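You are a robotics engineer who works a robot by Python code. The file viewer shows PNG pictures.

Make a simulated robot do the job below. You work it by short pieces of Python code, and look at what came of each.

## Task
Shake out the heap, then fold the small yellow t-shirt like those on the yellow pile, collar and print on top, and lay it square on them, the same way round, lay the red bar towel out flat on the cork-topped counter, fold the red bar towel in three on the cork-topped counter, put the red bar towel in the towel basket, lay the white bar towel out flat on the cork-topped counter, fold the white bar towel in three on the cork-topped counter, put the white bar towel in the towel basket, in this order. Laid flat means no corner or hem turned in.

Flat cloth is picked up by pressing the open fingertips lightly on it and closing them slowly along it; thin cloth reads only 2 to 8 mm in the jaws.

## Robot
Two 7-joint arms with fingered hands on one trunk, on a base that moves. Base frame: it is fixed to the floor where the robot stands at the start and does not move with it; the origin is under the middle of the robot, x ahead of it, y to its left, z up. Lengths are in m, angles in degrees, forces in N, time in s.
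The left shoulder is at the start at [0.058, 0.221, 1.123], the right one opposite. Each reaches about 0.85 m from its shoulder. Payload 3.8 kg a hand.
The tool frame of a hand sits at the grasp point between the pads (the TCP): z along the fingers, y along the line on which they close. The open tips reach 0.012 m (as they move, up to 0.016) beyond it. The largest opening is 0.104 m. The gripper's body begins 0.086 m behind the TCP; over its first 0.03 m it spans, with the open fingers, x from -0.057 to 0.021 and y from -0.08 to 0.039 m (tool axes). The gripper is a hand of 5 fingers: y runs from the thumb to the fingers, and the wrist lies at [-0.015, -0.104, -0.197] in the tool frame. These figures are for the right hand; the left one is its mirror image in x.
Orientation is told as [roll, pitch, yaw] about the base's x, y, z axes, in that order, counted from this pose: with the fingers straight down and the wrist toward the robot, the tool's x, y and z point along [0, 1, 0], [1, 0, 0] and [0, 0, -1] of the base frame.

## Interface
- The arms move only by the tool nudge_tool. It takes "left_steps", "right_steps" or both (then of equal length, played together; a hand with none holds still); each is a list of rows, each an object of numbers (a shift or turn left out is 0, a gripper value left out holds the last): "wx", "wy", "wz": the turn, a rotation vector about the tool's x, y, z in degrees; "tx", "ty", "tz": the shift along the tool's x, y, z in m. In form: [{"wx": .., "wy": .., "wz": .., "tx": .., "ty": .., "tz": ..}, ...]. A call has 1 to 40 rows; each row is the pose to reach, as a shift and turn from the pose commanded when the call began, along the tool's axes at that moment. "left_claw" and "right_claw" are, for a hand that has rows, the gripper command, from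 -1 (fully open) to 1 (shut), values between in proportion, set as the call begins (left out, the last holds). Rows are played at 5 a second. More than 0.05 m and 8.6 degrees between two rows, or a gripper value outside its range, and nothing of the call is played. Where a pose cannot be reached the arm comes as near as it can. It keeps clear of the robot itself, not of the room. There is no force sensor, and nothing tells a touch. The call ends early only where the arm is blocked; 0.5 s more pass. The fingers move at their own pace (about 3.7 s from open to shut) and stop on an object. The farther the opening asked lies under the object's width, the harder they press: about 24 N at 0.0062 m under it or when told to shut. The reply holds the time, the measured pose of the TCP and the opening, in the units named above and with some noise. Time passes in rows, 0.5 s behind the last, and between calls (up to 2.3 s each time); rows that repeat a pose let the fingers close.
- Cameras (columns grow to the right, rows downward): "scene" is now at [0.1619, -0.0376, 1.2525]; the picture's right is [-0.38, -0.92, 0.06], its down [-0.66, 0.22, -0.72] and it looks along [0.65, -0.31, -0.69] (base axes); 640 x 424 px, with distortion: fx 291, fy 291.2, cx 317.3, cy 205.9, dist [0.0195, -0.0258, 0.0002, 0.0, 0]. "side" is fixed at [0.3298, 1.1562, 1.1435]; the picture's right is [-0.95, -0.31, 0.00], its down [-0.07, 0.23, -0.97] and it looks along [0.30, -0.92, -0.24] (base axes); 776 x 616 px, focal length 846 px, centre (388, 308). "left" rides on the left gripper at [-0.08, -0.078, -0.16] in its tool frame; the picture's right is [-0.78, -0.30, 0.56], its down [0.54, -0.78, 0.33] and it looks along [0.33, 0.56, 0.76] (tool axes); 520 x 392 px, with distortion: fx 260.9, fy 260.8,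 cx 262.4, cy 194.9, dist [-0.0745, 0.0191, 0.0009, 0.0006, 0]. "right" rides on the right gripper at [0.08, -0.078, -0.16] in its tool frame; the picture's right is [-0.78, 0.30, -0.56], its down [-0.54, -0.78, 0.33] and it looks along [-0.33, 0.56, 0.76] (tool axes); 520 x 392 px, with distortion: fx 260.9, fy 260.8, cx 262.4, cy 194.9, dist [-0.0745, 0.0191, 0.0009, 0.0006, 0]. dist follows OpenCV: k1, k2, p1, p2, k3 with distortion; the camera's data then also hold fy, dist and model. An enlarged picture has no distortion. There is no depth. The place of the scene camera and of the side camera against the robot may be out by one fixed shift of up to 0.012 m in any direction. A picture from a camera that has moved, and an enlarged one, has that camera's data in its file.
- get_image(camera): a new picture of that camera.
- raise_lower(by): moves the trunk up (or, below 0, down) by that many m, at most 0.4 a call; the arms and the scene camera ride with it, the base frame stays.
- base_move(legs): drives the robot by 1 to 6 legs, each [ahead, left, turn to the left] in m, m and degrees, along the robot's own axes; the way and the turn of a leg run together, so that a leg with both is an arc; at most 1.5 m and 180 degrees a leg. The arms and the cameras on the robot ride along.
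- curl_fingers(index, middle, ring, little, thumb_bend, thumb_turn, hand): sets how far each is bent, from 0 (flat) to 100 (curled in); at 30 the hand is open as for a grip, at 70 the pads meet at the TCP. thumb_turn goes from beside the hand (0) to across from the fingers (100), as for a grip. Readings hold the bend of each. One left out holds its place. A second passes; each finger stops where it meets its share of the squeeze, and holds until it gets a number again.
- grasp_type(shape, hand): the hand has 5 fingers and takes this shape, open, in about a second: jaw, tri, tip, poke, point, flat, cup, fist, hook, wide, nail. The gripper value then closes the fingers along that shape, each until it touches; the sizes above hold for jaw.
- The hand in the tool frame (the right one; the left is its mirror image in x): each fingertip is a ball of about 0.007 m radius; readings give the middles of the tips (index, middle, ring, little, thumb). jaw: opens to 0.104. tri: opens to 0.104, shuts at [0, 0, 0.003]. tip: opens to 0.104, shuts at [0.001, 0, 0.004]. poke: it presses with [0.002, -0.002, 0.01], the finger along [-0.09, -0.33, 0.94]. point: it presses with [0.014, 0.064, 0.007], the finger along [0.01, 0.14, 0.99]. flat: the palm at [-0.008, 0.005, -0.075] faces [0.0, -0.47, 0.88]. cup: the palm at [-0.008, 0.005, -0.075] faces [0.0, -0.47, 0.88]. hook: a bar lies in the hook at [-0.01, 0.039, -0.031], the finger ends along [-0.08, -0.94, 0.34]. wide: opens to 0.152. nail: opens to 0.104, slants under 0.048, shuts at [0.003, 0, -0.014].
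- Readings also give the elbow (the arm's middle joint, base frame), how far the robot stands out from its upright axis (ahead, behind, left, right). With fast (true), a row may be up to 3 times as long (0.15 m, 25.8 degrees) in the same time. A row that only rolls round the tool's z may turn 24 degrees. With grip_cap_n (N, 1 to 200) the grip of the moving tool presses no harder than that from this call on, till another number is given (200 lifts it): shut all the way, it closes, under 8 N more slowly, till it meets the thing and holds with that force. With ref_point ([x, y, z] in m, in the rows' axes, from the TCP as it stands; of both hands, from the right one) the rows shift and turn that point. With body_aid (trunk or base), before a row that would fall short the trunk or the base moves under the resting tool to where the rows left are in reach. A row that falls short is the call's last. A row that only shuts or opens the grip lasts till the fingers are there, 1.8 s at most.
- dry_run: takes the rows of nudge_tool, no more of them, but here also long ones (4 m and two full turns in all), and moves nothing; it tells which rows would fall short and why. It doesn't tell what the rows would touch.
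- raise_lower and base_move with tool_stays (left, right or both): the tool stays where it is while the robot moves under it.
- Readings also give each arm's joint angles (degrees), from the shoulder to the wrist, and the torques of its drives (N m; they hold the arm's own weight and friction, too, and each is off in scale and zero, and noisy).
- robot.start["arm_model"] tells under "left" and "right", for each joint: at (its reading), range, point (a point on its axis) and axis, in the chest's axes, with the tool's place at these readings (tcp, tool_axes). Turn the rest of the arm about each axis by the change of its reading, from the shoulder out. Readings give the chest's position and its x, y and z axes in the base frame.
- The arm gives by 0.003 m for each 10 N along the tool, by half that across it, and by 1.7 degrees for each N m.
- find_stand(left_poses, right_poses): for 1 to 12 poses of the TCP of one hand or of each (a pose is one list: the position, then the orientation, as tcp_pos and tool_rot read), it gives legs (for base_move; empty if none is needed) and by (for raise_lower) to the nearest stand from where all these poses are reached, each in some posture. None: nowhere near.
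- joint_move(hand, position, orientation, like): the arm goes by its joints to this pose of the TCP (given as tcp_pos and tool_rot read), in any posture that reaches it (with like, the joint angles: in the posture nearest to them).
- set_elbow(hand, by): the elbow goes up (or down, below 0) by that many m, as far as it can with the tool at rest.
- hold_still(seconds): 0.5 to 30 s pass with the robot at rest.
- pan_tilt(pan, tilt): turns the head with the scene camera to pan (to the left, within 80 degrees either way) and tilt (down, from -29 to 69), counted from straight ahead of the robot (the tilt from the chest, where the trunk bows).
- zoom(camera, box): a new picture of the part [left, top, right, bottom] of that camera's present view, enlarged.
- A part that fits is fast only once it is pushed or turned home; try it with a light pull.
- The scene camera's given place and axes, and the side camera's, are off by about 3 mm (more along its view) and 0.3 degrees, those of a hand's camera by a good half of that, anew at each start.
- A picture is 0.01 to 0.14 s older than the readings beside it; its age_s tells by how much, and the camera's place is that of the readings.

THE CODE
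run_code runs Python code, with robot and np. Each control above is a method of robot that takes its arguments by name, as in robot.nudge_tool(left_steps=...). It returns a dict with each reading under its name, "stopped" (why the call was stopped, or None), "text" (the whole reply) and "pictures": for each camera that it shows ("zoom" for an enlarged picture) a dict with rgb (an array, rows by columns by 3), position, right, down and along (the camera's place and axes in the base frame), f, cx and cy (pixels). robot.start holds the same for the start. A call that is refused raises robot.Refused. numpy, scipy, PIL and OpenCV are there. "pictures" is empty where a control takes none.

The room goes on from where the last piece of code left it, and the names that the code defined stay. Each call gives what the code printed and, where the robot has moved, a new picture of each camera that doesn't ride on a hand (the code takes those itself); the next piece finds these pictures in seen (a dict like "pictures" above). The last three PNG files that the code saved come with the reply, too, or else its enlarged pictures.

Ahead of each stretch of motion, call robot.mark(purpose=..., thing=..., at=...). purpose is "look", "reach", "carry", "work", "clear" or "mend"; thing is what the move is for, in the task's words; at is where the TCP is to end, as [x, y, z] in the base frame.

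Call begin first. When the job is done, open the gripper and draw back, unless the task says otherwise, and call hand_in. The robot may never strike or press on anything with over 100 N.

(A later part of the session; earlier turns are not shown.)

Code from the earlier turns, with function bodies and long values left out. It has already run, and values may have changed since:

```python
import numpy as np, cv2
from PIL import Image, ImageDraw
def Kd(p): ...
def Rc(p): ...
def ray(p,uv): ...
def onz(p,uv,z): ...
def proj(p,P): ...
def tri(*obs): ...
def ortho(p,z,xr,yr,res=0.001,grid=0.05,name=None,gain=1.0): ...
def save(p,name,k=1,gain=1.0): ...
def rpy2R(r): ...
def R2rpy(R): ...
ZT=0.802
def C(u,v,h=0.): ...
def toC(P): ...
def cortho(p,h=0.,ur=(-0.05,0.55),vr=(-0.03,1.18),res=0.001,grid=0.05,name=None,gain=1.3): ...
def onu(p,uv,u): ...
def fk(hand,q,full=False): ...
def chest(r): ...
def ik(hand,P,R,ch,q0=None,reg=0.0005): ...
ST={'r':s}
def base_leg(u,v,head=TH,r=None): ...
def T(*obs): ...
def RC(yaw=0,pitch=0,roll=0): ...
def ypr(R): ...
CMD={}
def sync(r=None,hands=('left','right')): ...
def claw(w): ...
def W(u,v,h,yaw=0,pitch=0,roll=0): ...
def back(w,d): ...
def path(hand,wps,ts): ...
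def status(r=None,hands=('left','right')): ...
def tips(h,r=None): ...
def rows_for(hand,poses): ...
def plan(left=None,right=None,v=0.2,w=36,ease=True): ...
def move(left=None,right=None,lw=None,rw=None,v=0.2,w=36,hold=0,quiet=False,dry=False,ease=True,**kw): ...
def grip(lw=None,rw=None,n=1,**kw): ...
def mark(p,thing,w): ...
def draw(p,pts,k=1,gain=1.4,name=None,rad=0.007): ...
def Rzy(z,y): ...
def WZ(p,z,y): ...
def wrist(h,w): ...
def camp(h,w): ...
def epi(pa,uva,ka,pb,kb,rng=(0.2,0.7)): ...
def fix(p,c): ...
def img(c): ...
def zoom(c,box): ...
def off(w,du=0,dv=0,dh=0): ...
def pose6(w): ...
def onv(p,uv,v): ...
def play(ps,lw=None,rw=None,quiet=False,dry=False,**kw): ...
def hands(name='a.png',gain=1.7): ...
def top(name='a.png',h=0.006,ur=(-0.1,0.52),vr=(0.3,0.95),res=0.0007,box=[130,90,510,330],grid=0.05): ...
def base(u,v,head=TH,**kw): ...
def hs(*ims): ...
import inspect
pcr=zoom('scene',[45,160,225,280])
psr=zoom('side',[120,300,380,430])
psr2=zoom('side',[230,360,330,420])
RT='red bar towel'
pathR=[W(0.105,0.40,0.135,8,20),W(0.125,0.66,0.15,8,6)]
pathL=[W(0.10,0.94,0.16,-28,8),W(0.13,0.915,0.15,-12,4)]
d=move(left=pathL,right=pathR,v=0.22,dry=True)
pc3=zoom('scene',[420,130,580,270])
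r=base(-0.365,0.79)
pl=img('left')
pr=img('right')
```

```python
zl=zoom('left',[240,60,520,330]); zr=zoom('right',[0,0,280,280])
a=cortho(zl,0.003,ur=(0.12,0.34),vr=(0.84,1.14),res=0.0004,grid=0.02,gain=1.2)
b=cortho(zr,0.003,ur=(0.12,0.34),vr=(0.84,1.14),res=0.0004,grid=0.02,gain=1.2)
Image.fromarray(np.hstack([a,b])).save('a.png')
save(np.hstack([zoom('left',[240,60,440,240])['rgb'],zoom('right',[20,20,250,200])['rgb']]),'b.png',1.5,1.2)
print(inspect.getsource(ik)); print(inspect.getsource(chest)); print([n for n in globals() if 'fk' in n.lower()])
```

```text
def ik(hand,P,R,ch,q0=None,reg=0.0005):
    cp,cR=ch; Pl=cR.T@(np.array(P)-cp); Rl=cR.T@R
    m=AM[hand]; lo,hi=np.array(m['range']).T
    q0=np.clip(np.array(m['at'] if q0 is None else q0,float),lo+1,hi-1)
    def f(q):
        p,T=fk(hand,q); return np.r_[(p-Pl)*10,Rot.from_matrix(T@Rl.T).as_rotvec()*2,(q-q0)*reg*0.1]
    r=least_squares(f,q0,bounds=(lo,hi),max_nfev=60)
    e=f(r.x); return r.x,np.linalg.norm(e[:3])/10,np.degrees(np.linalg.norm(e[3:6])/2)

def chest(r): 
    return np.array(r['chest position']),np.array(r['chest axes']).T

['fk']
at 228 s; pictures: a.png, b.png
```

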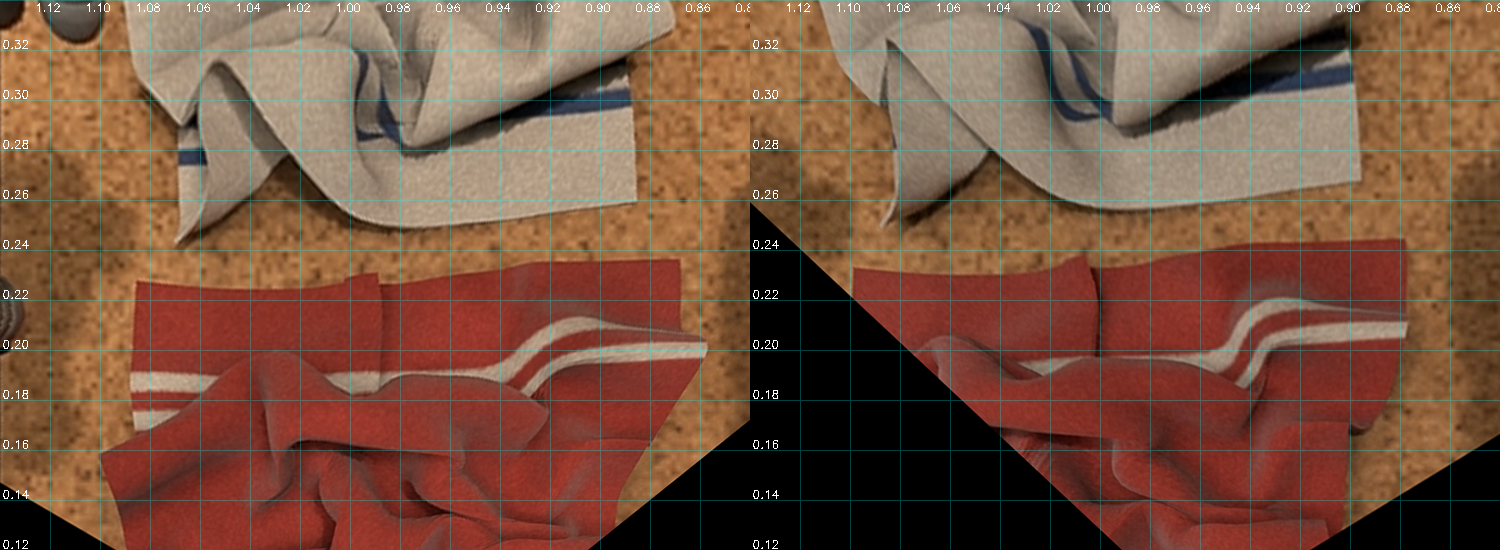

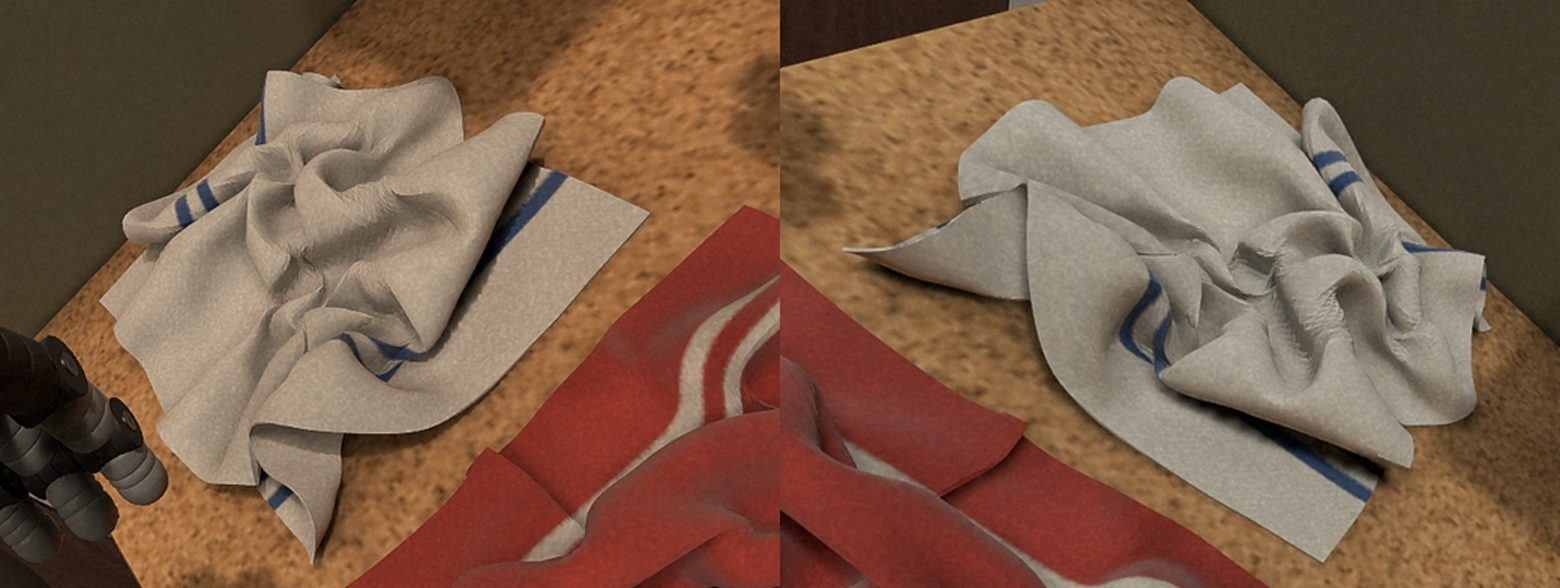

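```python
gL=W(0.2165,1.072,0.0125,38,1); gR=W(0.2315,0.897,0.0125,12,1)
pathL=[W(0.208,1.078,0.095,20,2),off(gL,0,0.001,0.03)]
pathR=[W(0.218,0.875,0.095,10,3),off(gR,0,0,0.03)]
d=move(left=pathL+[gL],right=pathR+[gR],v=0.15,dry=True); print(d['text'][:300])
print(camp('left',gL),camp('right',gR),wrist('left',gL),wrist('right',gR))
```

```text
dry 10 rows: every row is in reach
left 
every row is in reach
left fingertips at the last pose, as now bent (base frame): [[0.963, 0.274, 0.81], [0.958, 0.29, 0.81], [0.955, 0.307, 0.814], [0.953, 0.322, 0.826], [0.898, 0.263, 0.81]]
right fingertips at the last pose, as now bent (base frame): [[0.934, 0.099, 0.812], [0.932, 0.082, 0.811]
[0.2021 0.9592 0.1711] [0.1359 0.9585 0.1711] [0.1226 1.0177 0.2077] [0.1295 0.86   0.2077]
at 228 s; pictures: scene, side
```

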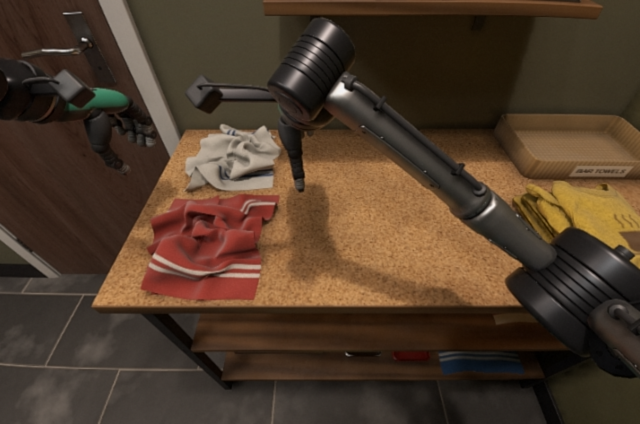

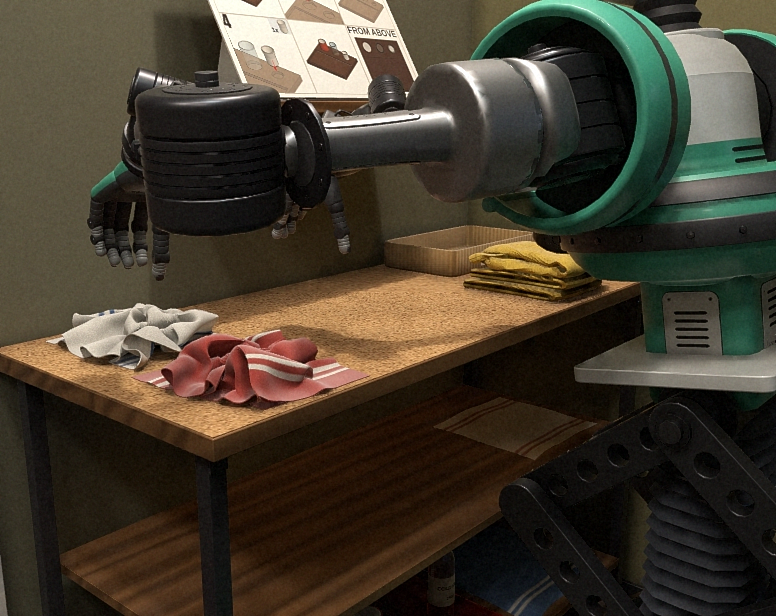

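```python
mark('reach',RT,gR)
r=move(left=pathL,right=pathR,lw=0.036,rw=0.036,v=0.08)
print(tips('left'),tips('right'))
def tipview(name='a.png',k=1.5,gain=1.4):
    out=[]
    for h,box in (('left',[170,150,370,330]),('right',[150,150,350,330])):
        p=zoom(h,box); tp=tips(h); out.append(draw(p,[(t[0],t[1],0.003) for t in tp[[0,1,2,4]]],k=k,gain=gain))
    Image.fromarray(np.hstack(out)).save(name)
tipview()
```

```text
t 231.1
left tcp [0.2188 1.0752 0.0411] ypr [38.1  0.7  0. ] err [ 3.   1.1 -1.4] open 0.0343 elb [-0.13  1.23  0.25] q [75, 54, -74, 101, 38, -85, 85]
right tcp [0.2325 0.899  0.0414] ypr [12.1  0.9 -0.2] err [ 1.7  1.5 -1.1] open 0.0345 elb [-0.05  0.6   0.18] q [67, 1, -61, 74, 22, -78, 47]
[[0.2413 1.0852 0.0378]
 [0.232  1.0991 0.0373]
 [0.2217 1.1133 0.0418]
 [0.2138 1.126  0.0533]
 [0.1987 1.0585 0.038 ]] [[0.2559 0.9098 0.0379]
 [0.2597 0.8941 0.0381]
 [0.2638 0.8781 0.0422]
 [0.2686 0.8625 0.0539]
 [0.2076 0.894  0.0386]]
at 231 s; pictures: scene, side, a.png
```

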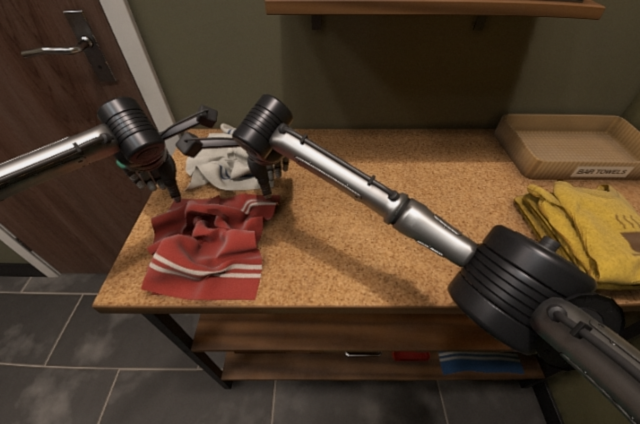

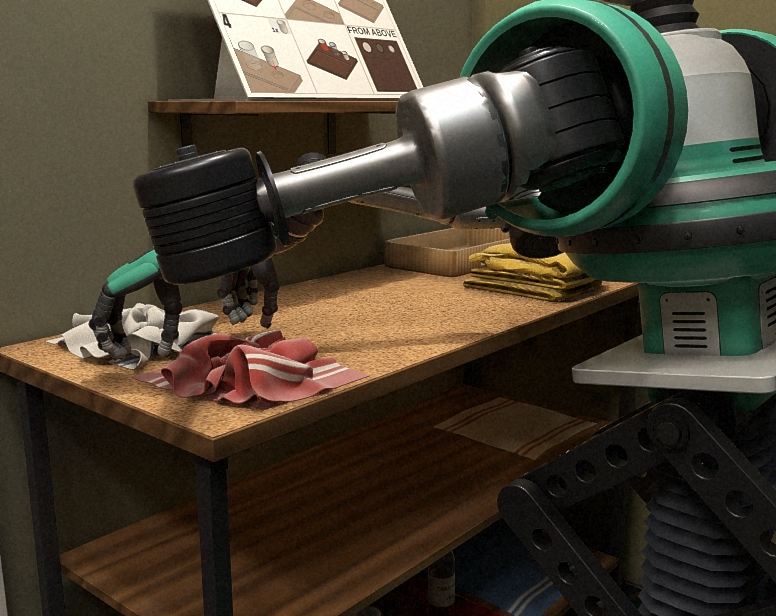

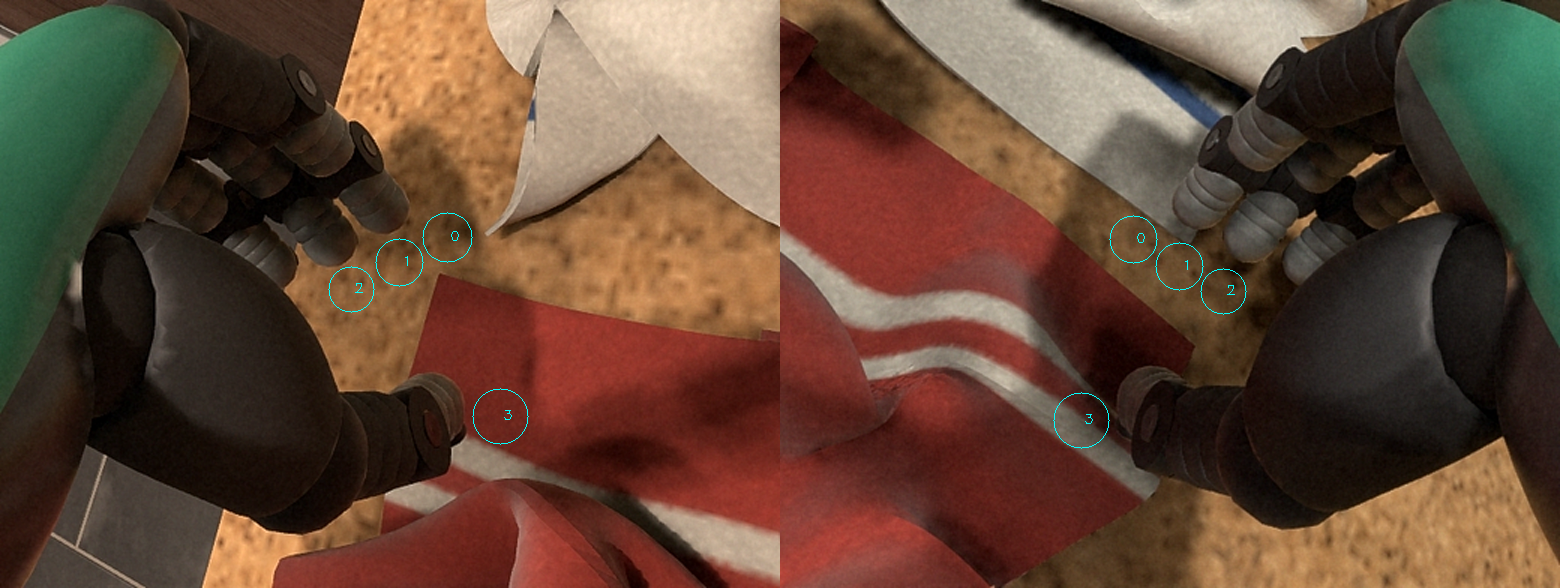

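```python
gL=W(0.2160,1.072,0.0125,38,1); gR=W(0.2335,0.8955,0.0125,12,1)
r=move(left=[gL],right=[gR],lw=0.03,rw=0.028,v=0.05)
tipview('a.png')
r=play({'left':[gL]*6,'right':[gR]*6},lw=0,rw=0)
print(tips('left'),tips('right'))
hands('b.png',1.5)
save(zoom('side',[70,260,330,410]),'side.png',1.4,1.3)
```

```text
t 232.6
left tcp [0.2173 1.0741 0.0133] ypr [38.1  0.7 -0.2] err [2.  1.4 0.8] open 0.0288 elb [-0.13  1.23  0.24] q [73, 53, -75, 100, 36, -83, 87]
right tcp [0.2338 0.8982 0.0136] ypr [12.2  1.  -0.1] err [1.4 2.3 1.1] open 0.0276 elb [-0.06  0.6   0.17] q [65, 0, -62, 71, 21, -74, 47]
t 234.8
left tcp [0.2173 1.0742 0.0134] ypr [38.1  0.8 -0.1] err [2.  1.5 0.9] open 0.0 elb [-0.13  1.23  0.24] q [73, 53, -75, 100, 36, -83, 87]
right tcp [0.2334 0.8981 0.0128] ypr [12.1  1.  -0.2] err [1.  2.4 0.3] open 0.0 elb [-0.06  0.6   0.17] q [65, 0, -62, 72, 20, -74, 47]
[[0.2196 1.068  0.0104]
 [0.214  1.0826 0.0094]
 [0.1999 1.0962 0.0126]
 [0.1914 1.1086 0.0249]
 [0.2177 1.0753 0.0132]] [[0.2332 0.9042 0.0091]
 [0.2367 0.8872 0.0099]
 [0.2386 0.8716 0.013 ]
 [0.2445 0.8558 0.0251]
 [0.2335 0.8957 0.0126]]
at 235 s; pictures: scene, side, a.png, b.png, side.png
```

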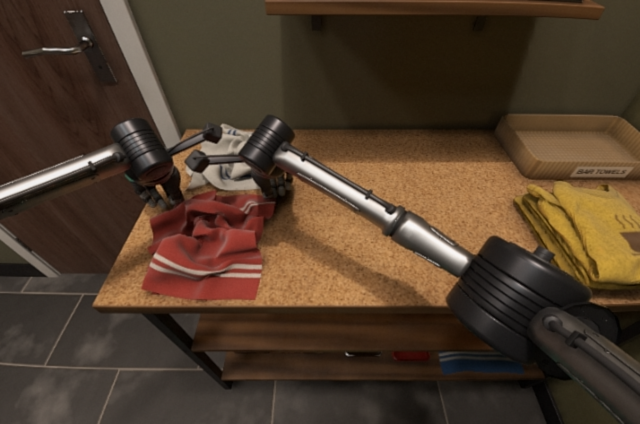

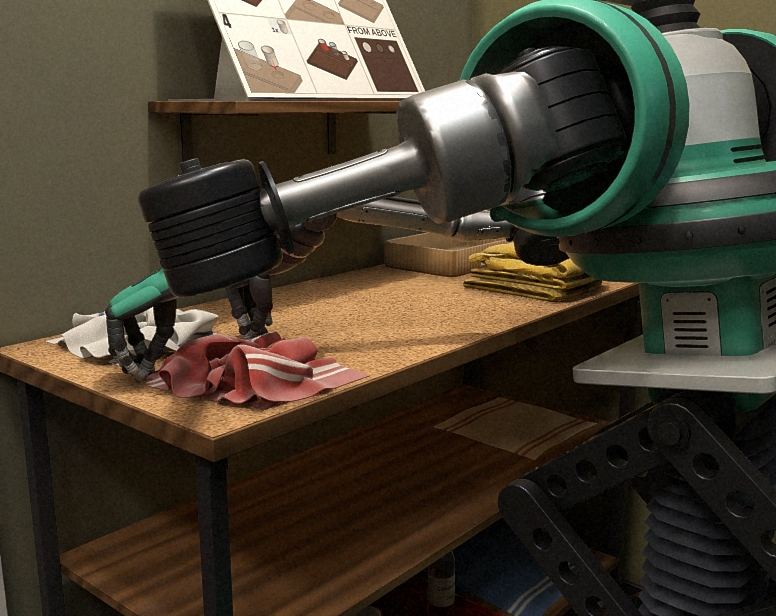

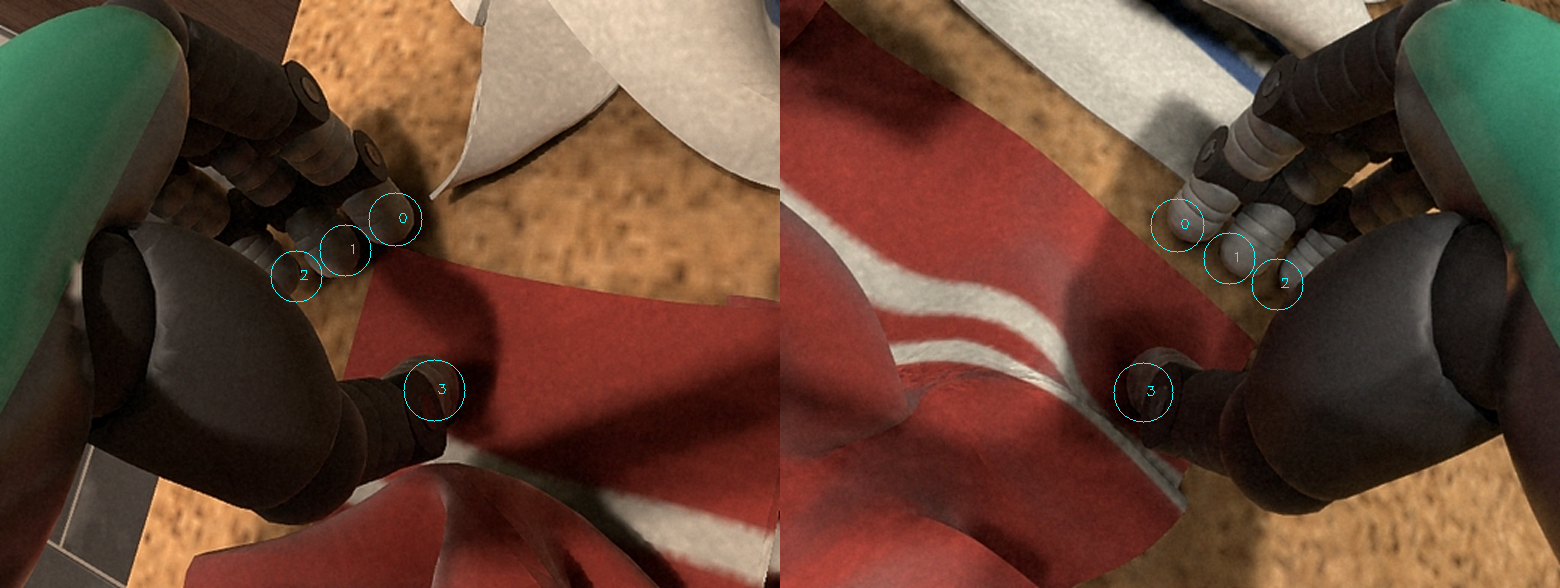

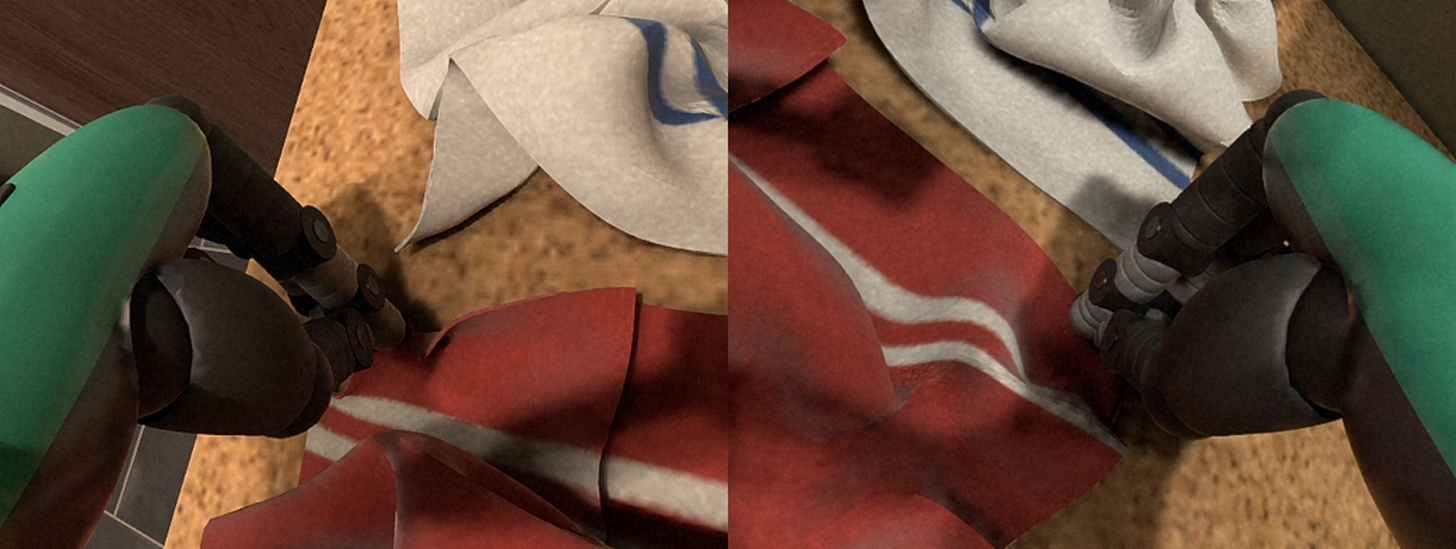

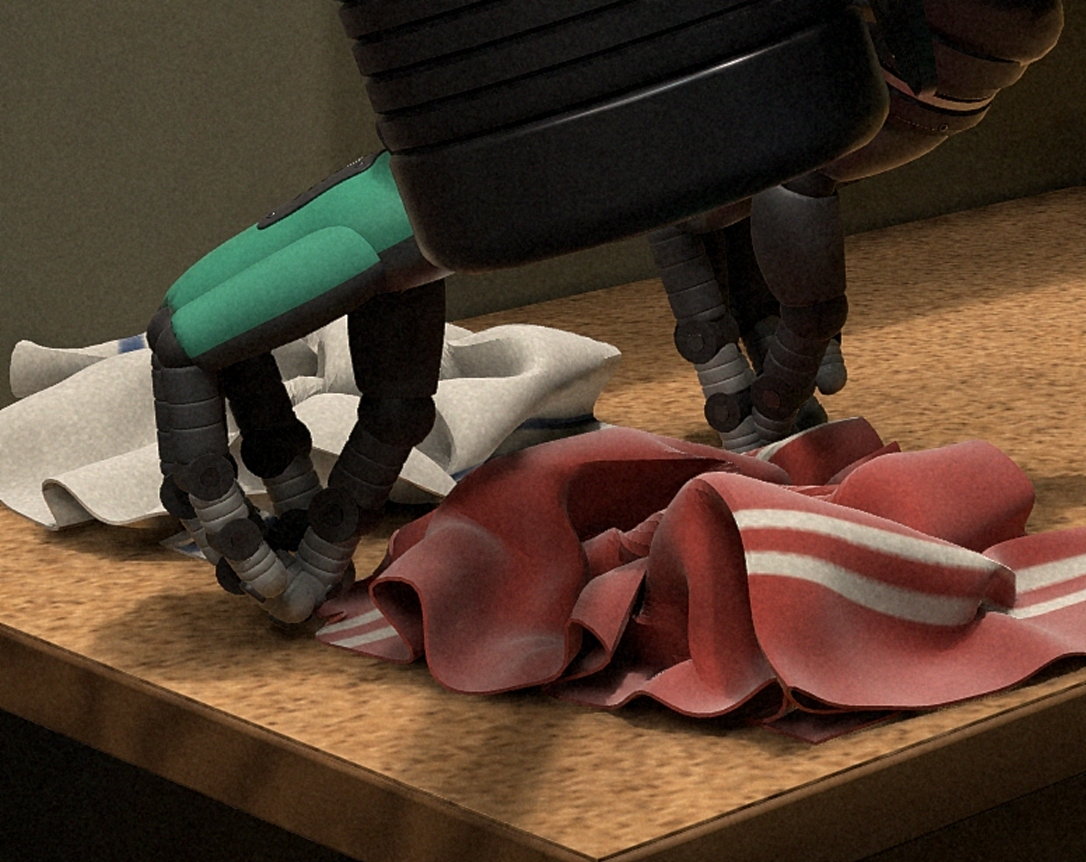

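```python
mark('carry',RT,off(gR,-0.005,0,0.028))
r=move(left=[off(gL,-0.004,0,0.028)],right=[off(gR,-0.004,0,0.028)],v=0.06)
print(tips('left'),tips('right'))
hands('b.png',1.5)
save(zoom('side',[70,260,330,410]),'side.png',1.4,1.3)
```

```text
t 235.9
left tcp [0.2131 1.0738 0.0391] ypr [38.1  0.7  0. ] err [ 1.7  1.3 -1.4] open 0.0 elb [-0.13  1.24  0.25] q [74, 54, -73, 102, 37, -86, 86]
right tcp [0.2302 0.8974 0.0395] ypr [12.1  0.9 -0.2] err [ 1.3  1.5 -1. ] open 0.0 elb [-0.05  0.59  0.18] q [67, 1, -62, 75, 22, -78, 48]
[[0.2153 1.0677 0.0375]
 [0.2098 1.0841 0.0352]
 [0.1975 1.0964 0.039 ]
 [0.1889 1.109  0.0507]
 [0.2136 1.0769 0.0398]] [[0.2312 0.9038 0.0346]
 [0.2335 0.8865 0.0366]
 [0.2366 0.8716 0.0396]
 [0.2413 0.8551 0.0518]
 [0.2302 0.8949 0.0393]]
at 236 s; pictures: scene, side, b.png, side.png
```

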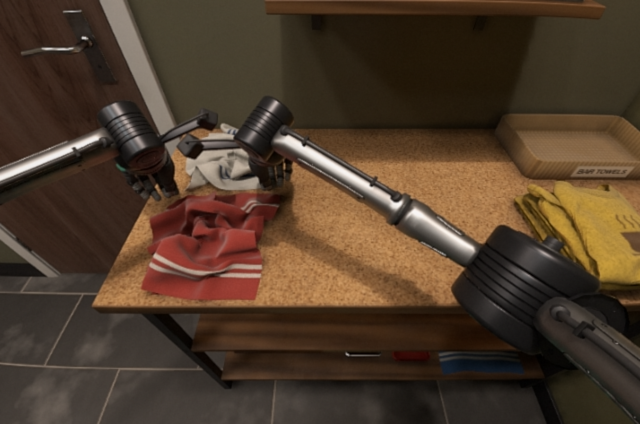

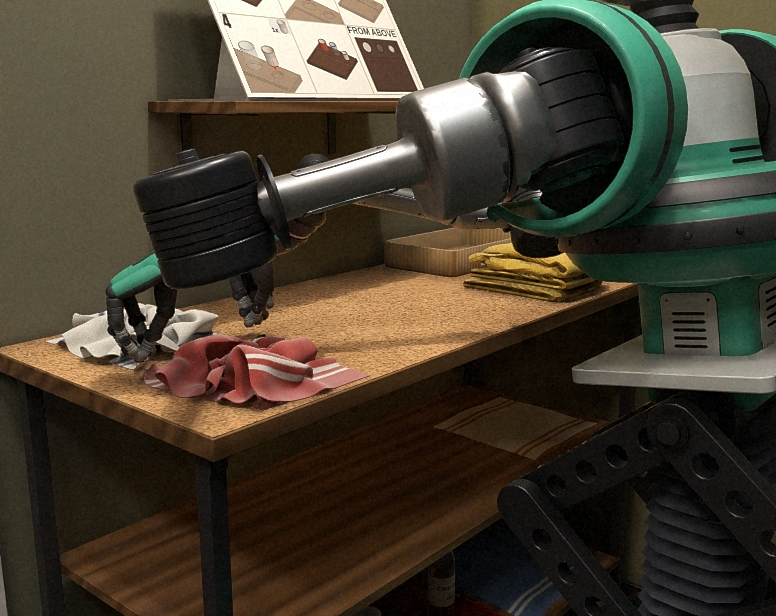

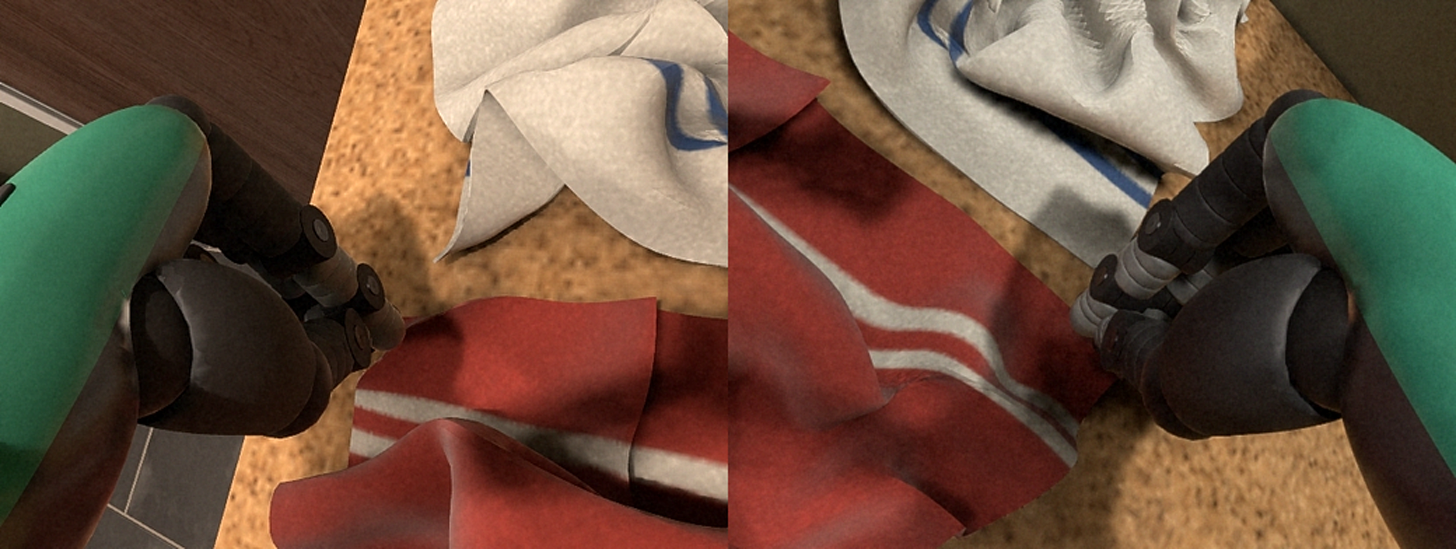

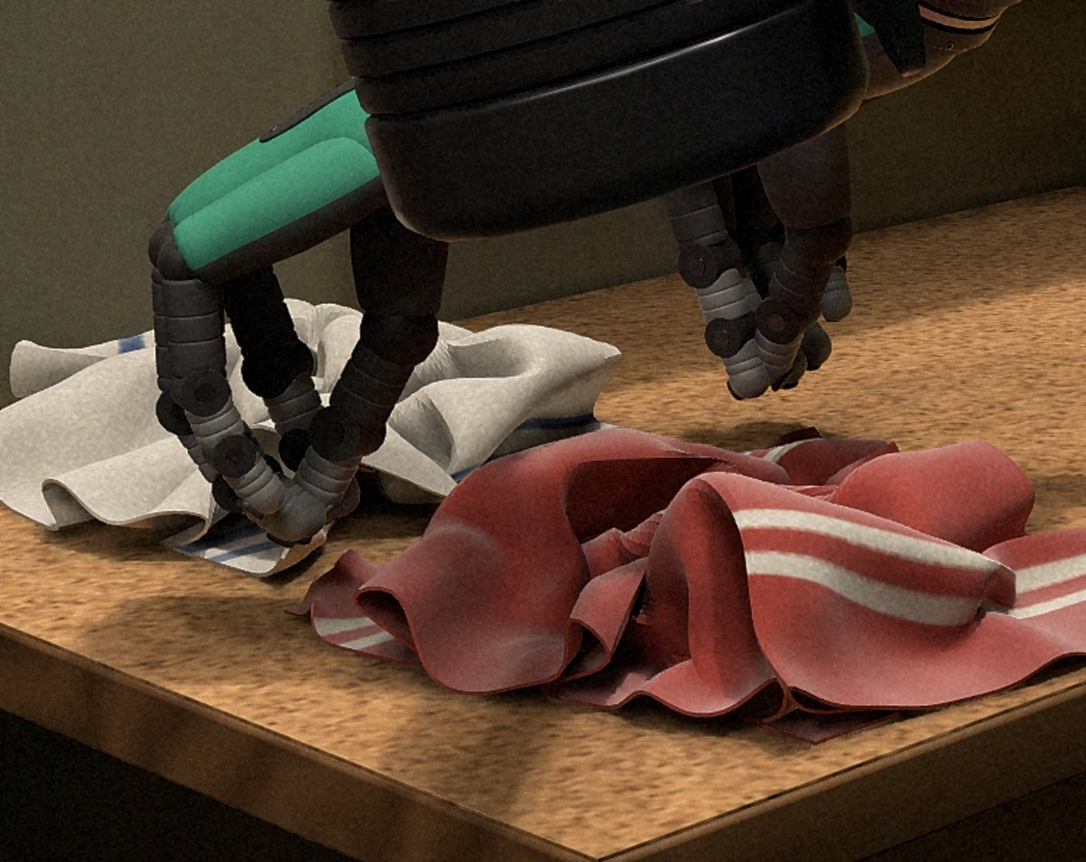

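```python
mark('mend',RT,CMD['right'])
r=play({'left':[CMD['left']],'right':[CMD['right']]},lw=0.055,rw=0.055)
for h in ('left','right'):
    P,R=(np.array(r[h+'_tcp_pos']),rpy2R(r[h+'_tool_rot'])); print(np.array([R.T@(C(*t)-P) for t in tips(h)]).round(4))
zl=zoom('left',[170,150,400,350]); zr=zoom('right',[120,150,350,350])
save(np.hstack([zl['rgb'],zr['rgb']]),'a.png',1.5,1.6)
zs=zoom('side',[120,310,320,400]); save(zs,'side.png',1.6,1.6)
zc=zoom('scene',[135,170,295,250]); save(zc,'sc.png',1.8,1.5)
```

```text
t 237.1
left tcp [0.2134 1.0742 0.0395] ypr [38.1  0.7  0. ] err [ 2.2  1.5 -1. ] open 0.0538 elb [-0.13  1.23  0.25] q [74, 54, -73, 102, 38, -86, 86]
right tcp [0.23   0.8977 0.0395] ypr [12.1  0.9 -0.2] err [ 1.3  1.9 -1. ] open 0.0543 elb [-0.05  0.59  0.18] q [67, 1, -62, 75, 22, -78, 48]
[[-0.0053  0.035   0.0038]
 [ 0.0108  0.0347  0.0034]
 [ 0.0277  0.0357 -0.0005]
 [ 0.0421  0.0366 -0.0113]
 [-0.0008 -0.0356  0.0031]]
[[ 0.0062  0.0344  0.0041]
 [-0.0109  0.0359  0.0044]
 [-0.0286  0.0344 -0.0012]
 [-0.0429  0.0358 -0.0125]
 [ 0.0001 -0.0359  0.0035]]
at 237 s; pictures: scene, side, a.png, side.png, sc.png
```

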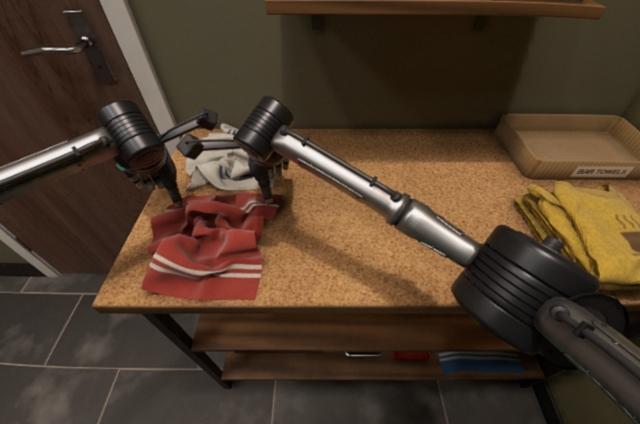

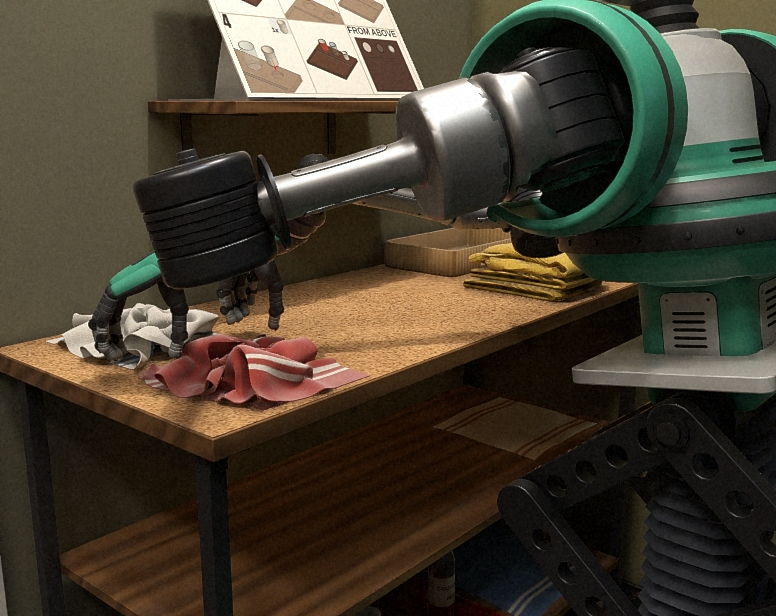

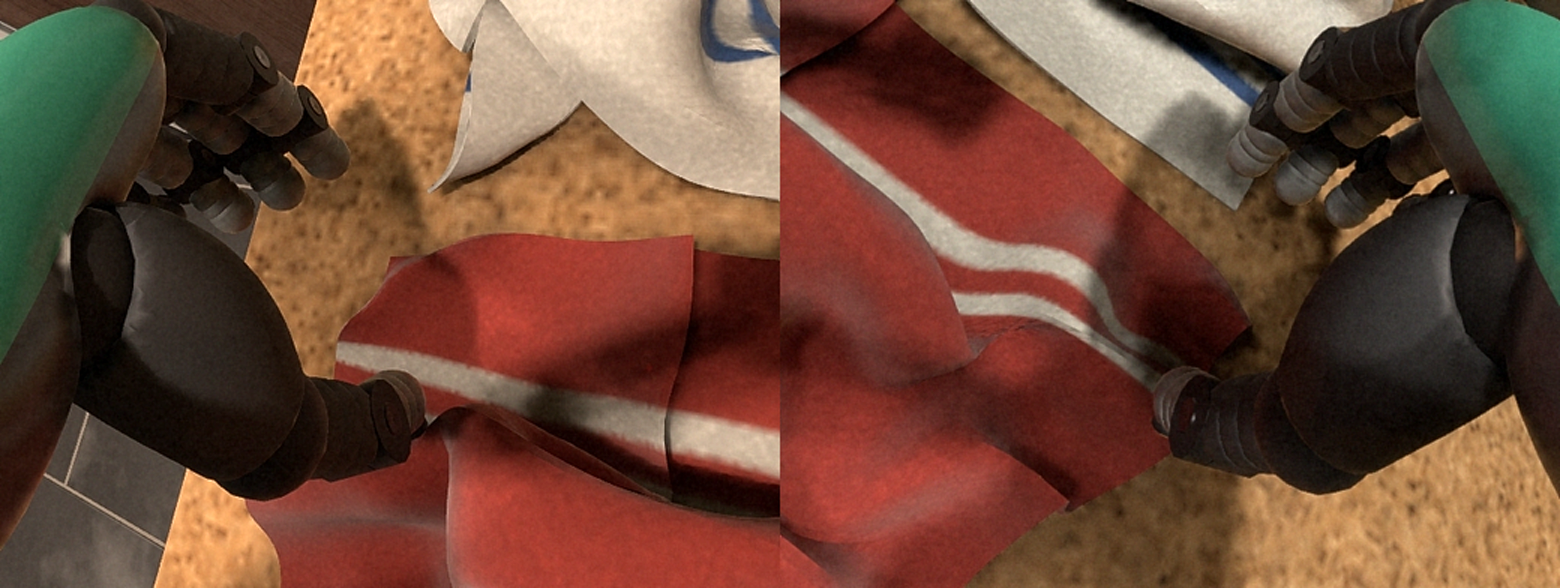

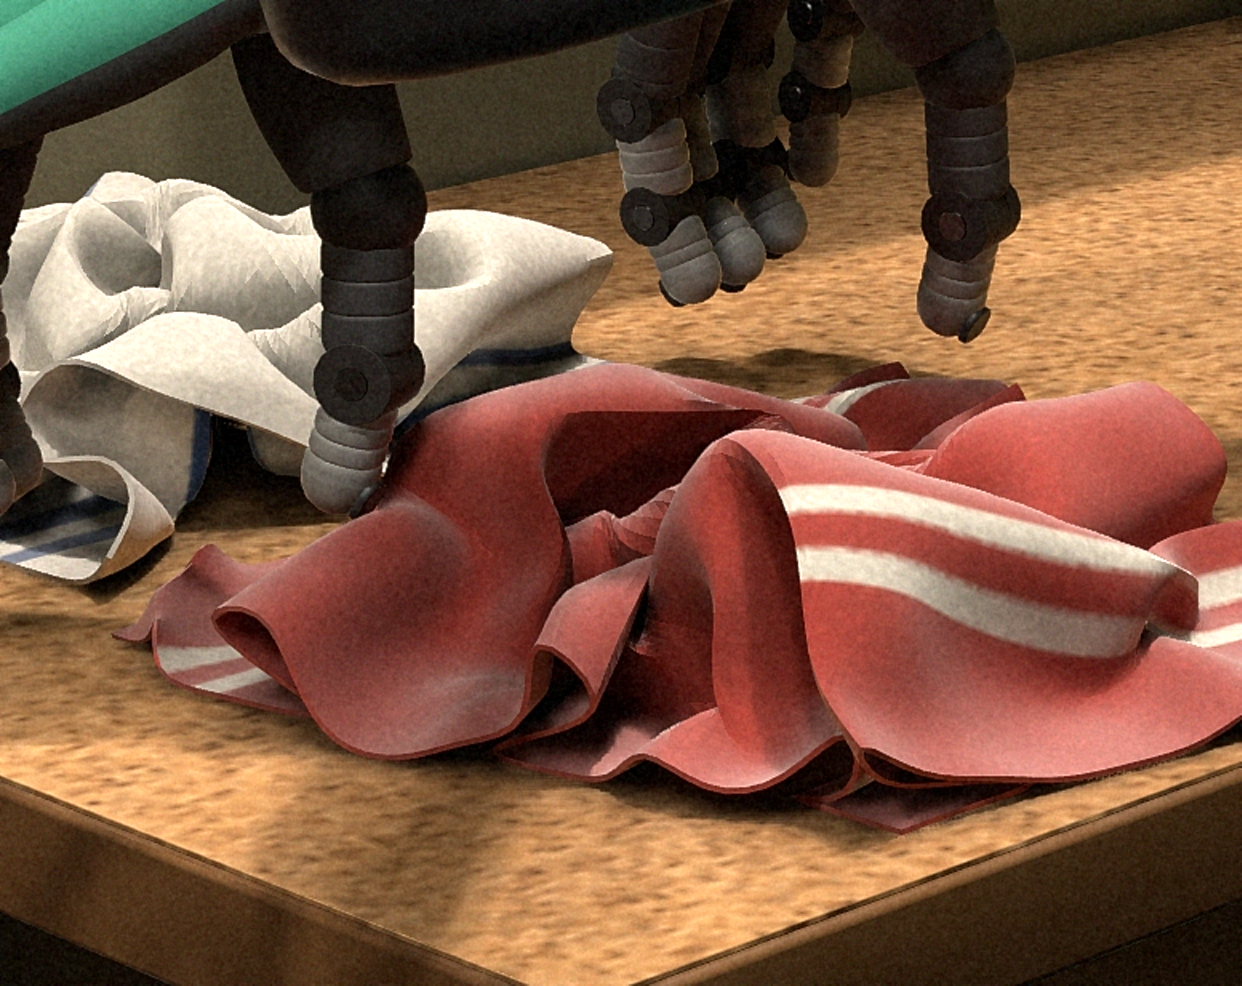

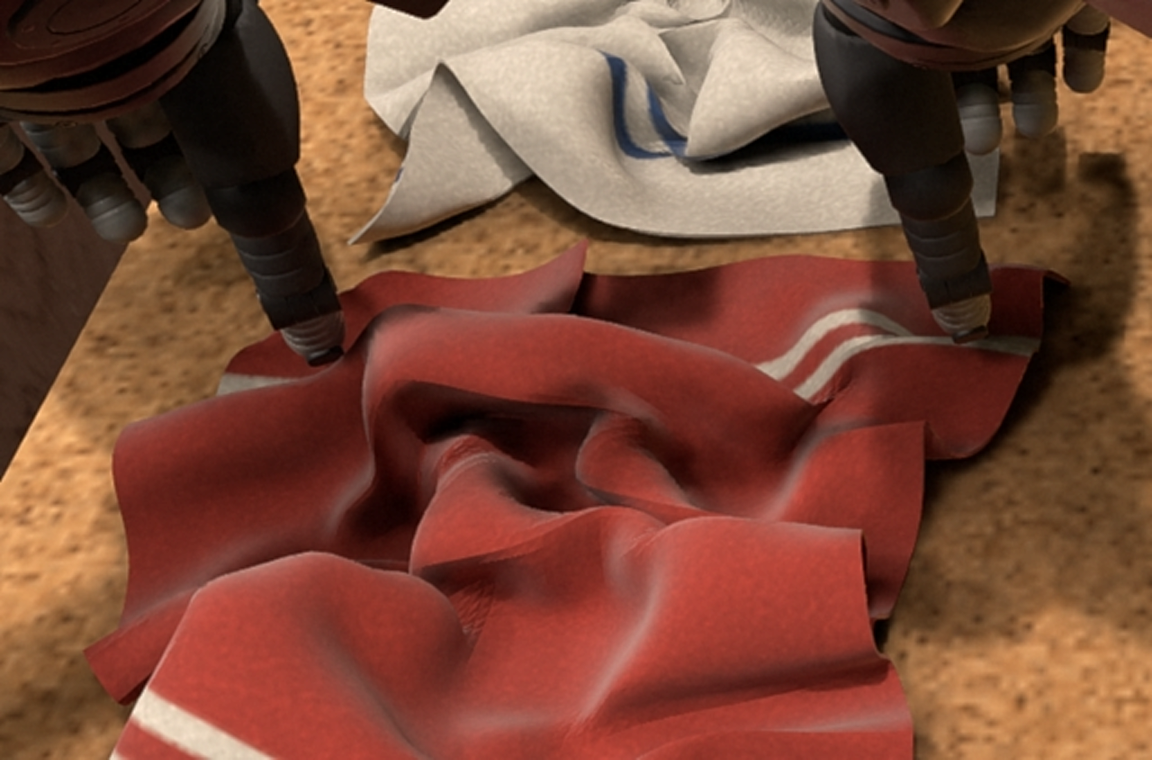

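```python
zs2=zoom('side',[130,350,190,395]); 
zl2=zoom('left',[250,200,350,290]); zr2=zoom('right',[190,190,290,290])
zs3=zoom('side',[230,320,300,365])
Image.fromarray(np.clip(np.hstack([cv2.resize(zs2['rgb'],(776,616)),cv2.resize(zs3['rgb'],(776,616))]).astype(float)*1.8,0,255).astype(np.uint8)).save('side.png')
save(np.hstack([zl2['rgb'],zr2['rgb']]),'a.png',1.5,2.0)
print('L corner',T((zs,(113,636),1.6),(zl,(390,259),1.5)))
print('L peak',T((zs,(207,547),1.6),(zc,(395,272),1.8)))
print('L side',T((zs,(155,620),1.6),(zl,(345,320),1.5)))
print('R peak',T((zs,(900,364),1.6),(zc,(1044,270),1.8)))
print('R corner',T((zr,(1250-780,326),1.5),(zc,(1070,285),1.8)))
a=cortho(zl,0.003,ur=(0.14,0.28),vr=(0.98,1.12),res=0.0002,grid=0.01,gain=1.6)
b=cortho(zr,0.003,ur=(0.14,0.28),vr=(0.84,0.98),res=0.0002,grid=0.01,gain=1.6)
Image.fromarray(np.hstack([a,b])).save('b.png')
```

```text
L corner (array([ 2.2410e-01,  1.0867e+00, -2.0000e-04]), [0.0036, 0.0036])
L peak (array([0.2344, 1.061 , 0.0128]), [0.0009, 0.0009])
L side (array([0.2025, 1.0908, 0.0092]), [0.0032, 0.0032])
R peak (array([0.2341, 0.8721, 0.0132]), [0.0014, 0.0014])
R corner (array([ 0.2425,  0.8675, -0.0013]), [0.001, 0.001])
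at 237 s; pictures: side.png, a.png, b.png
```

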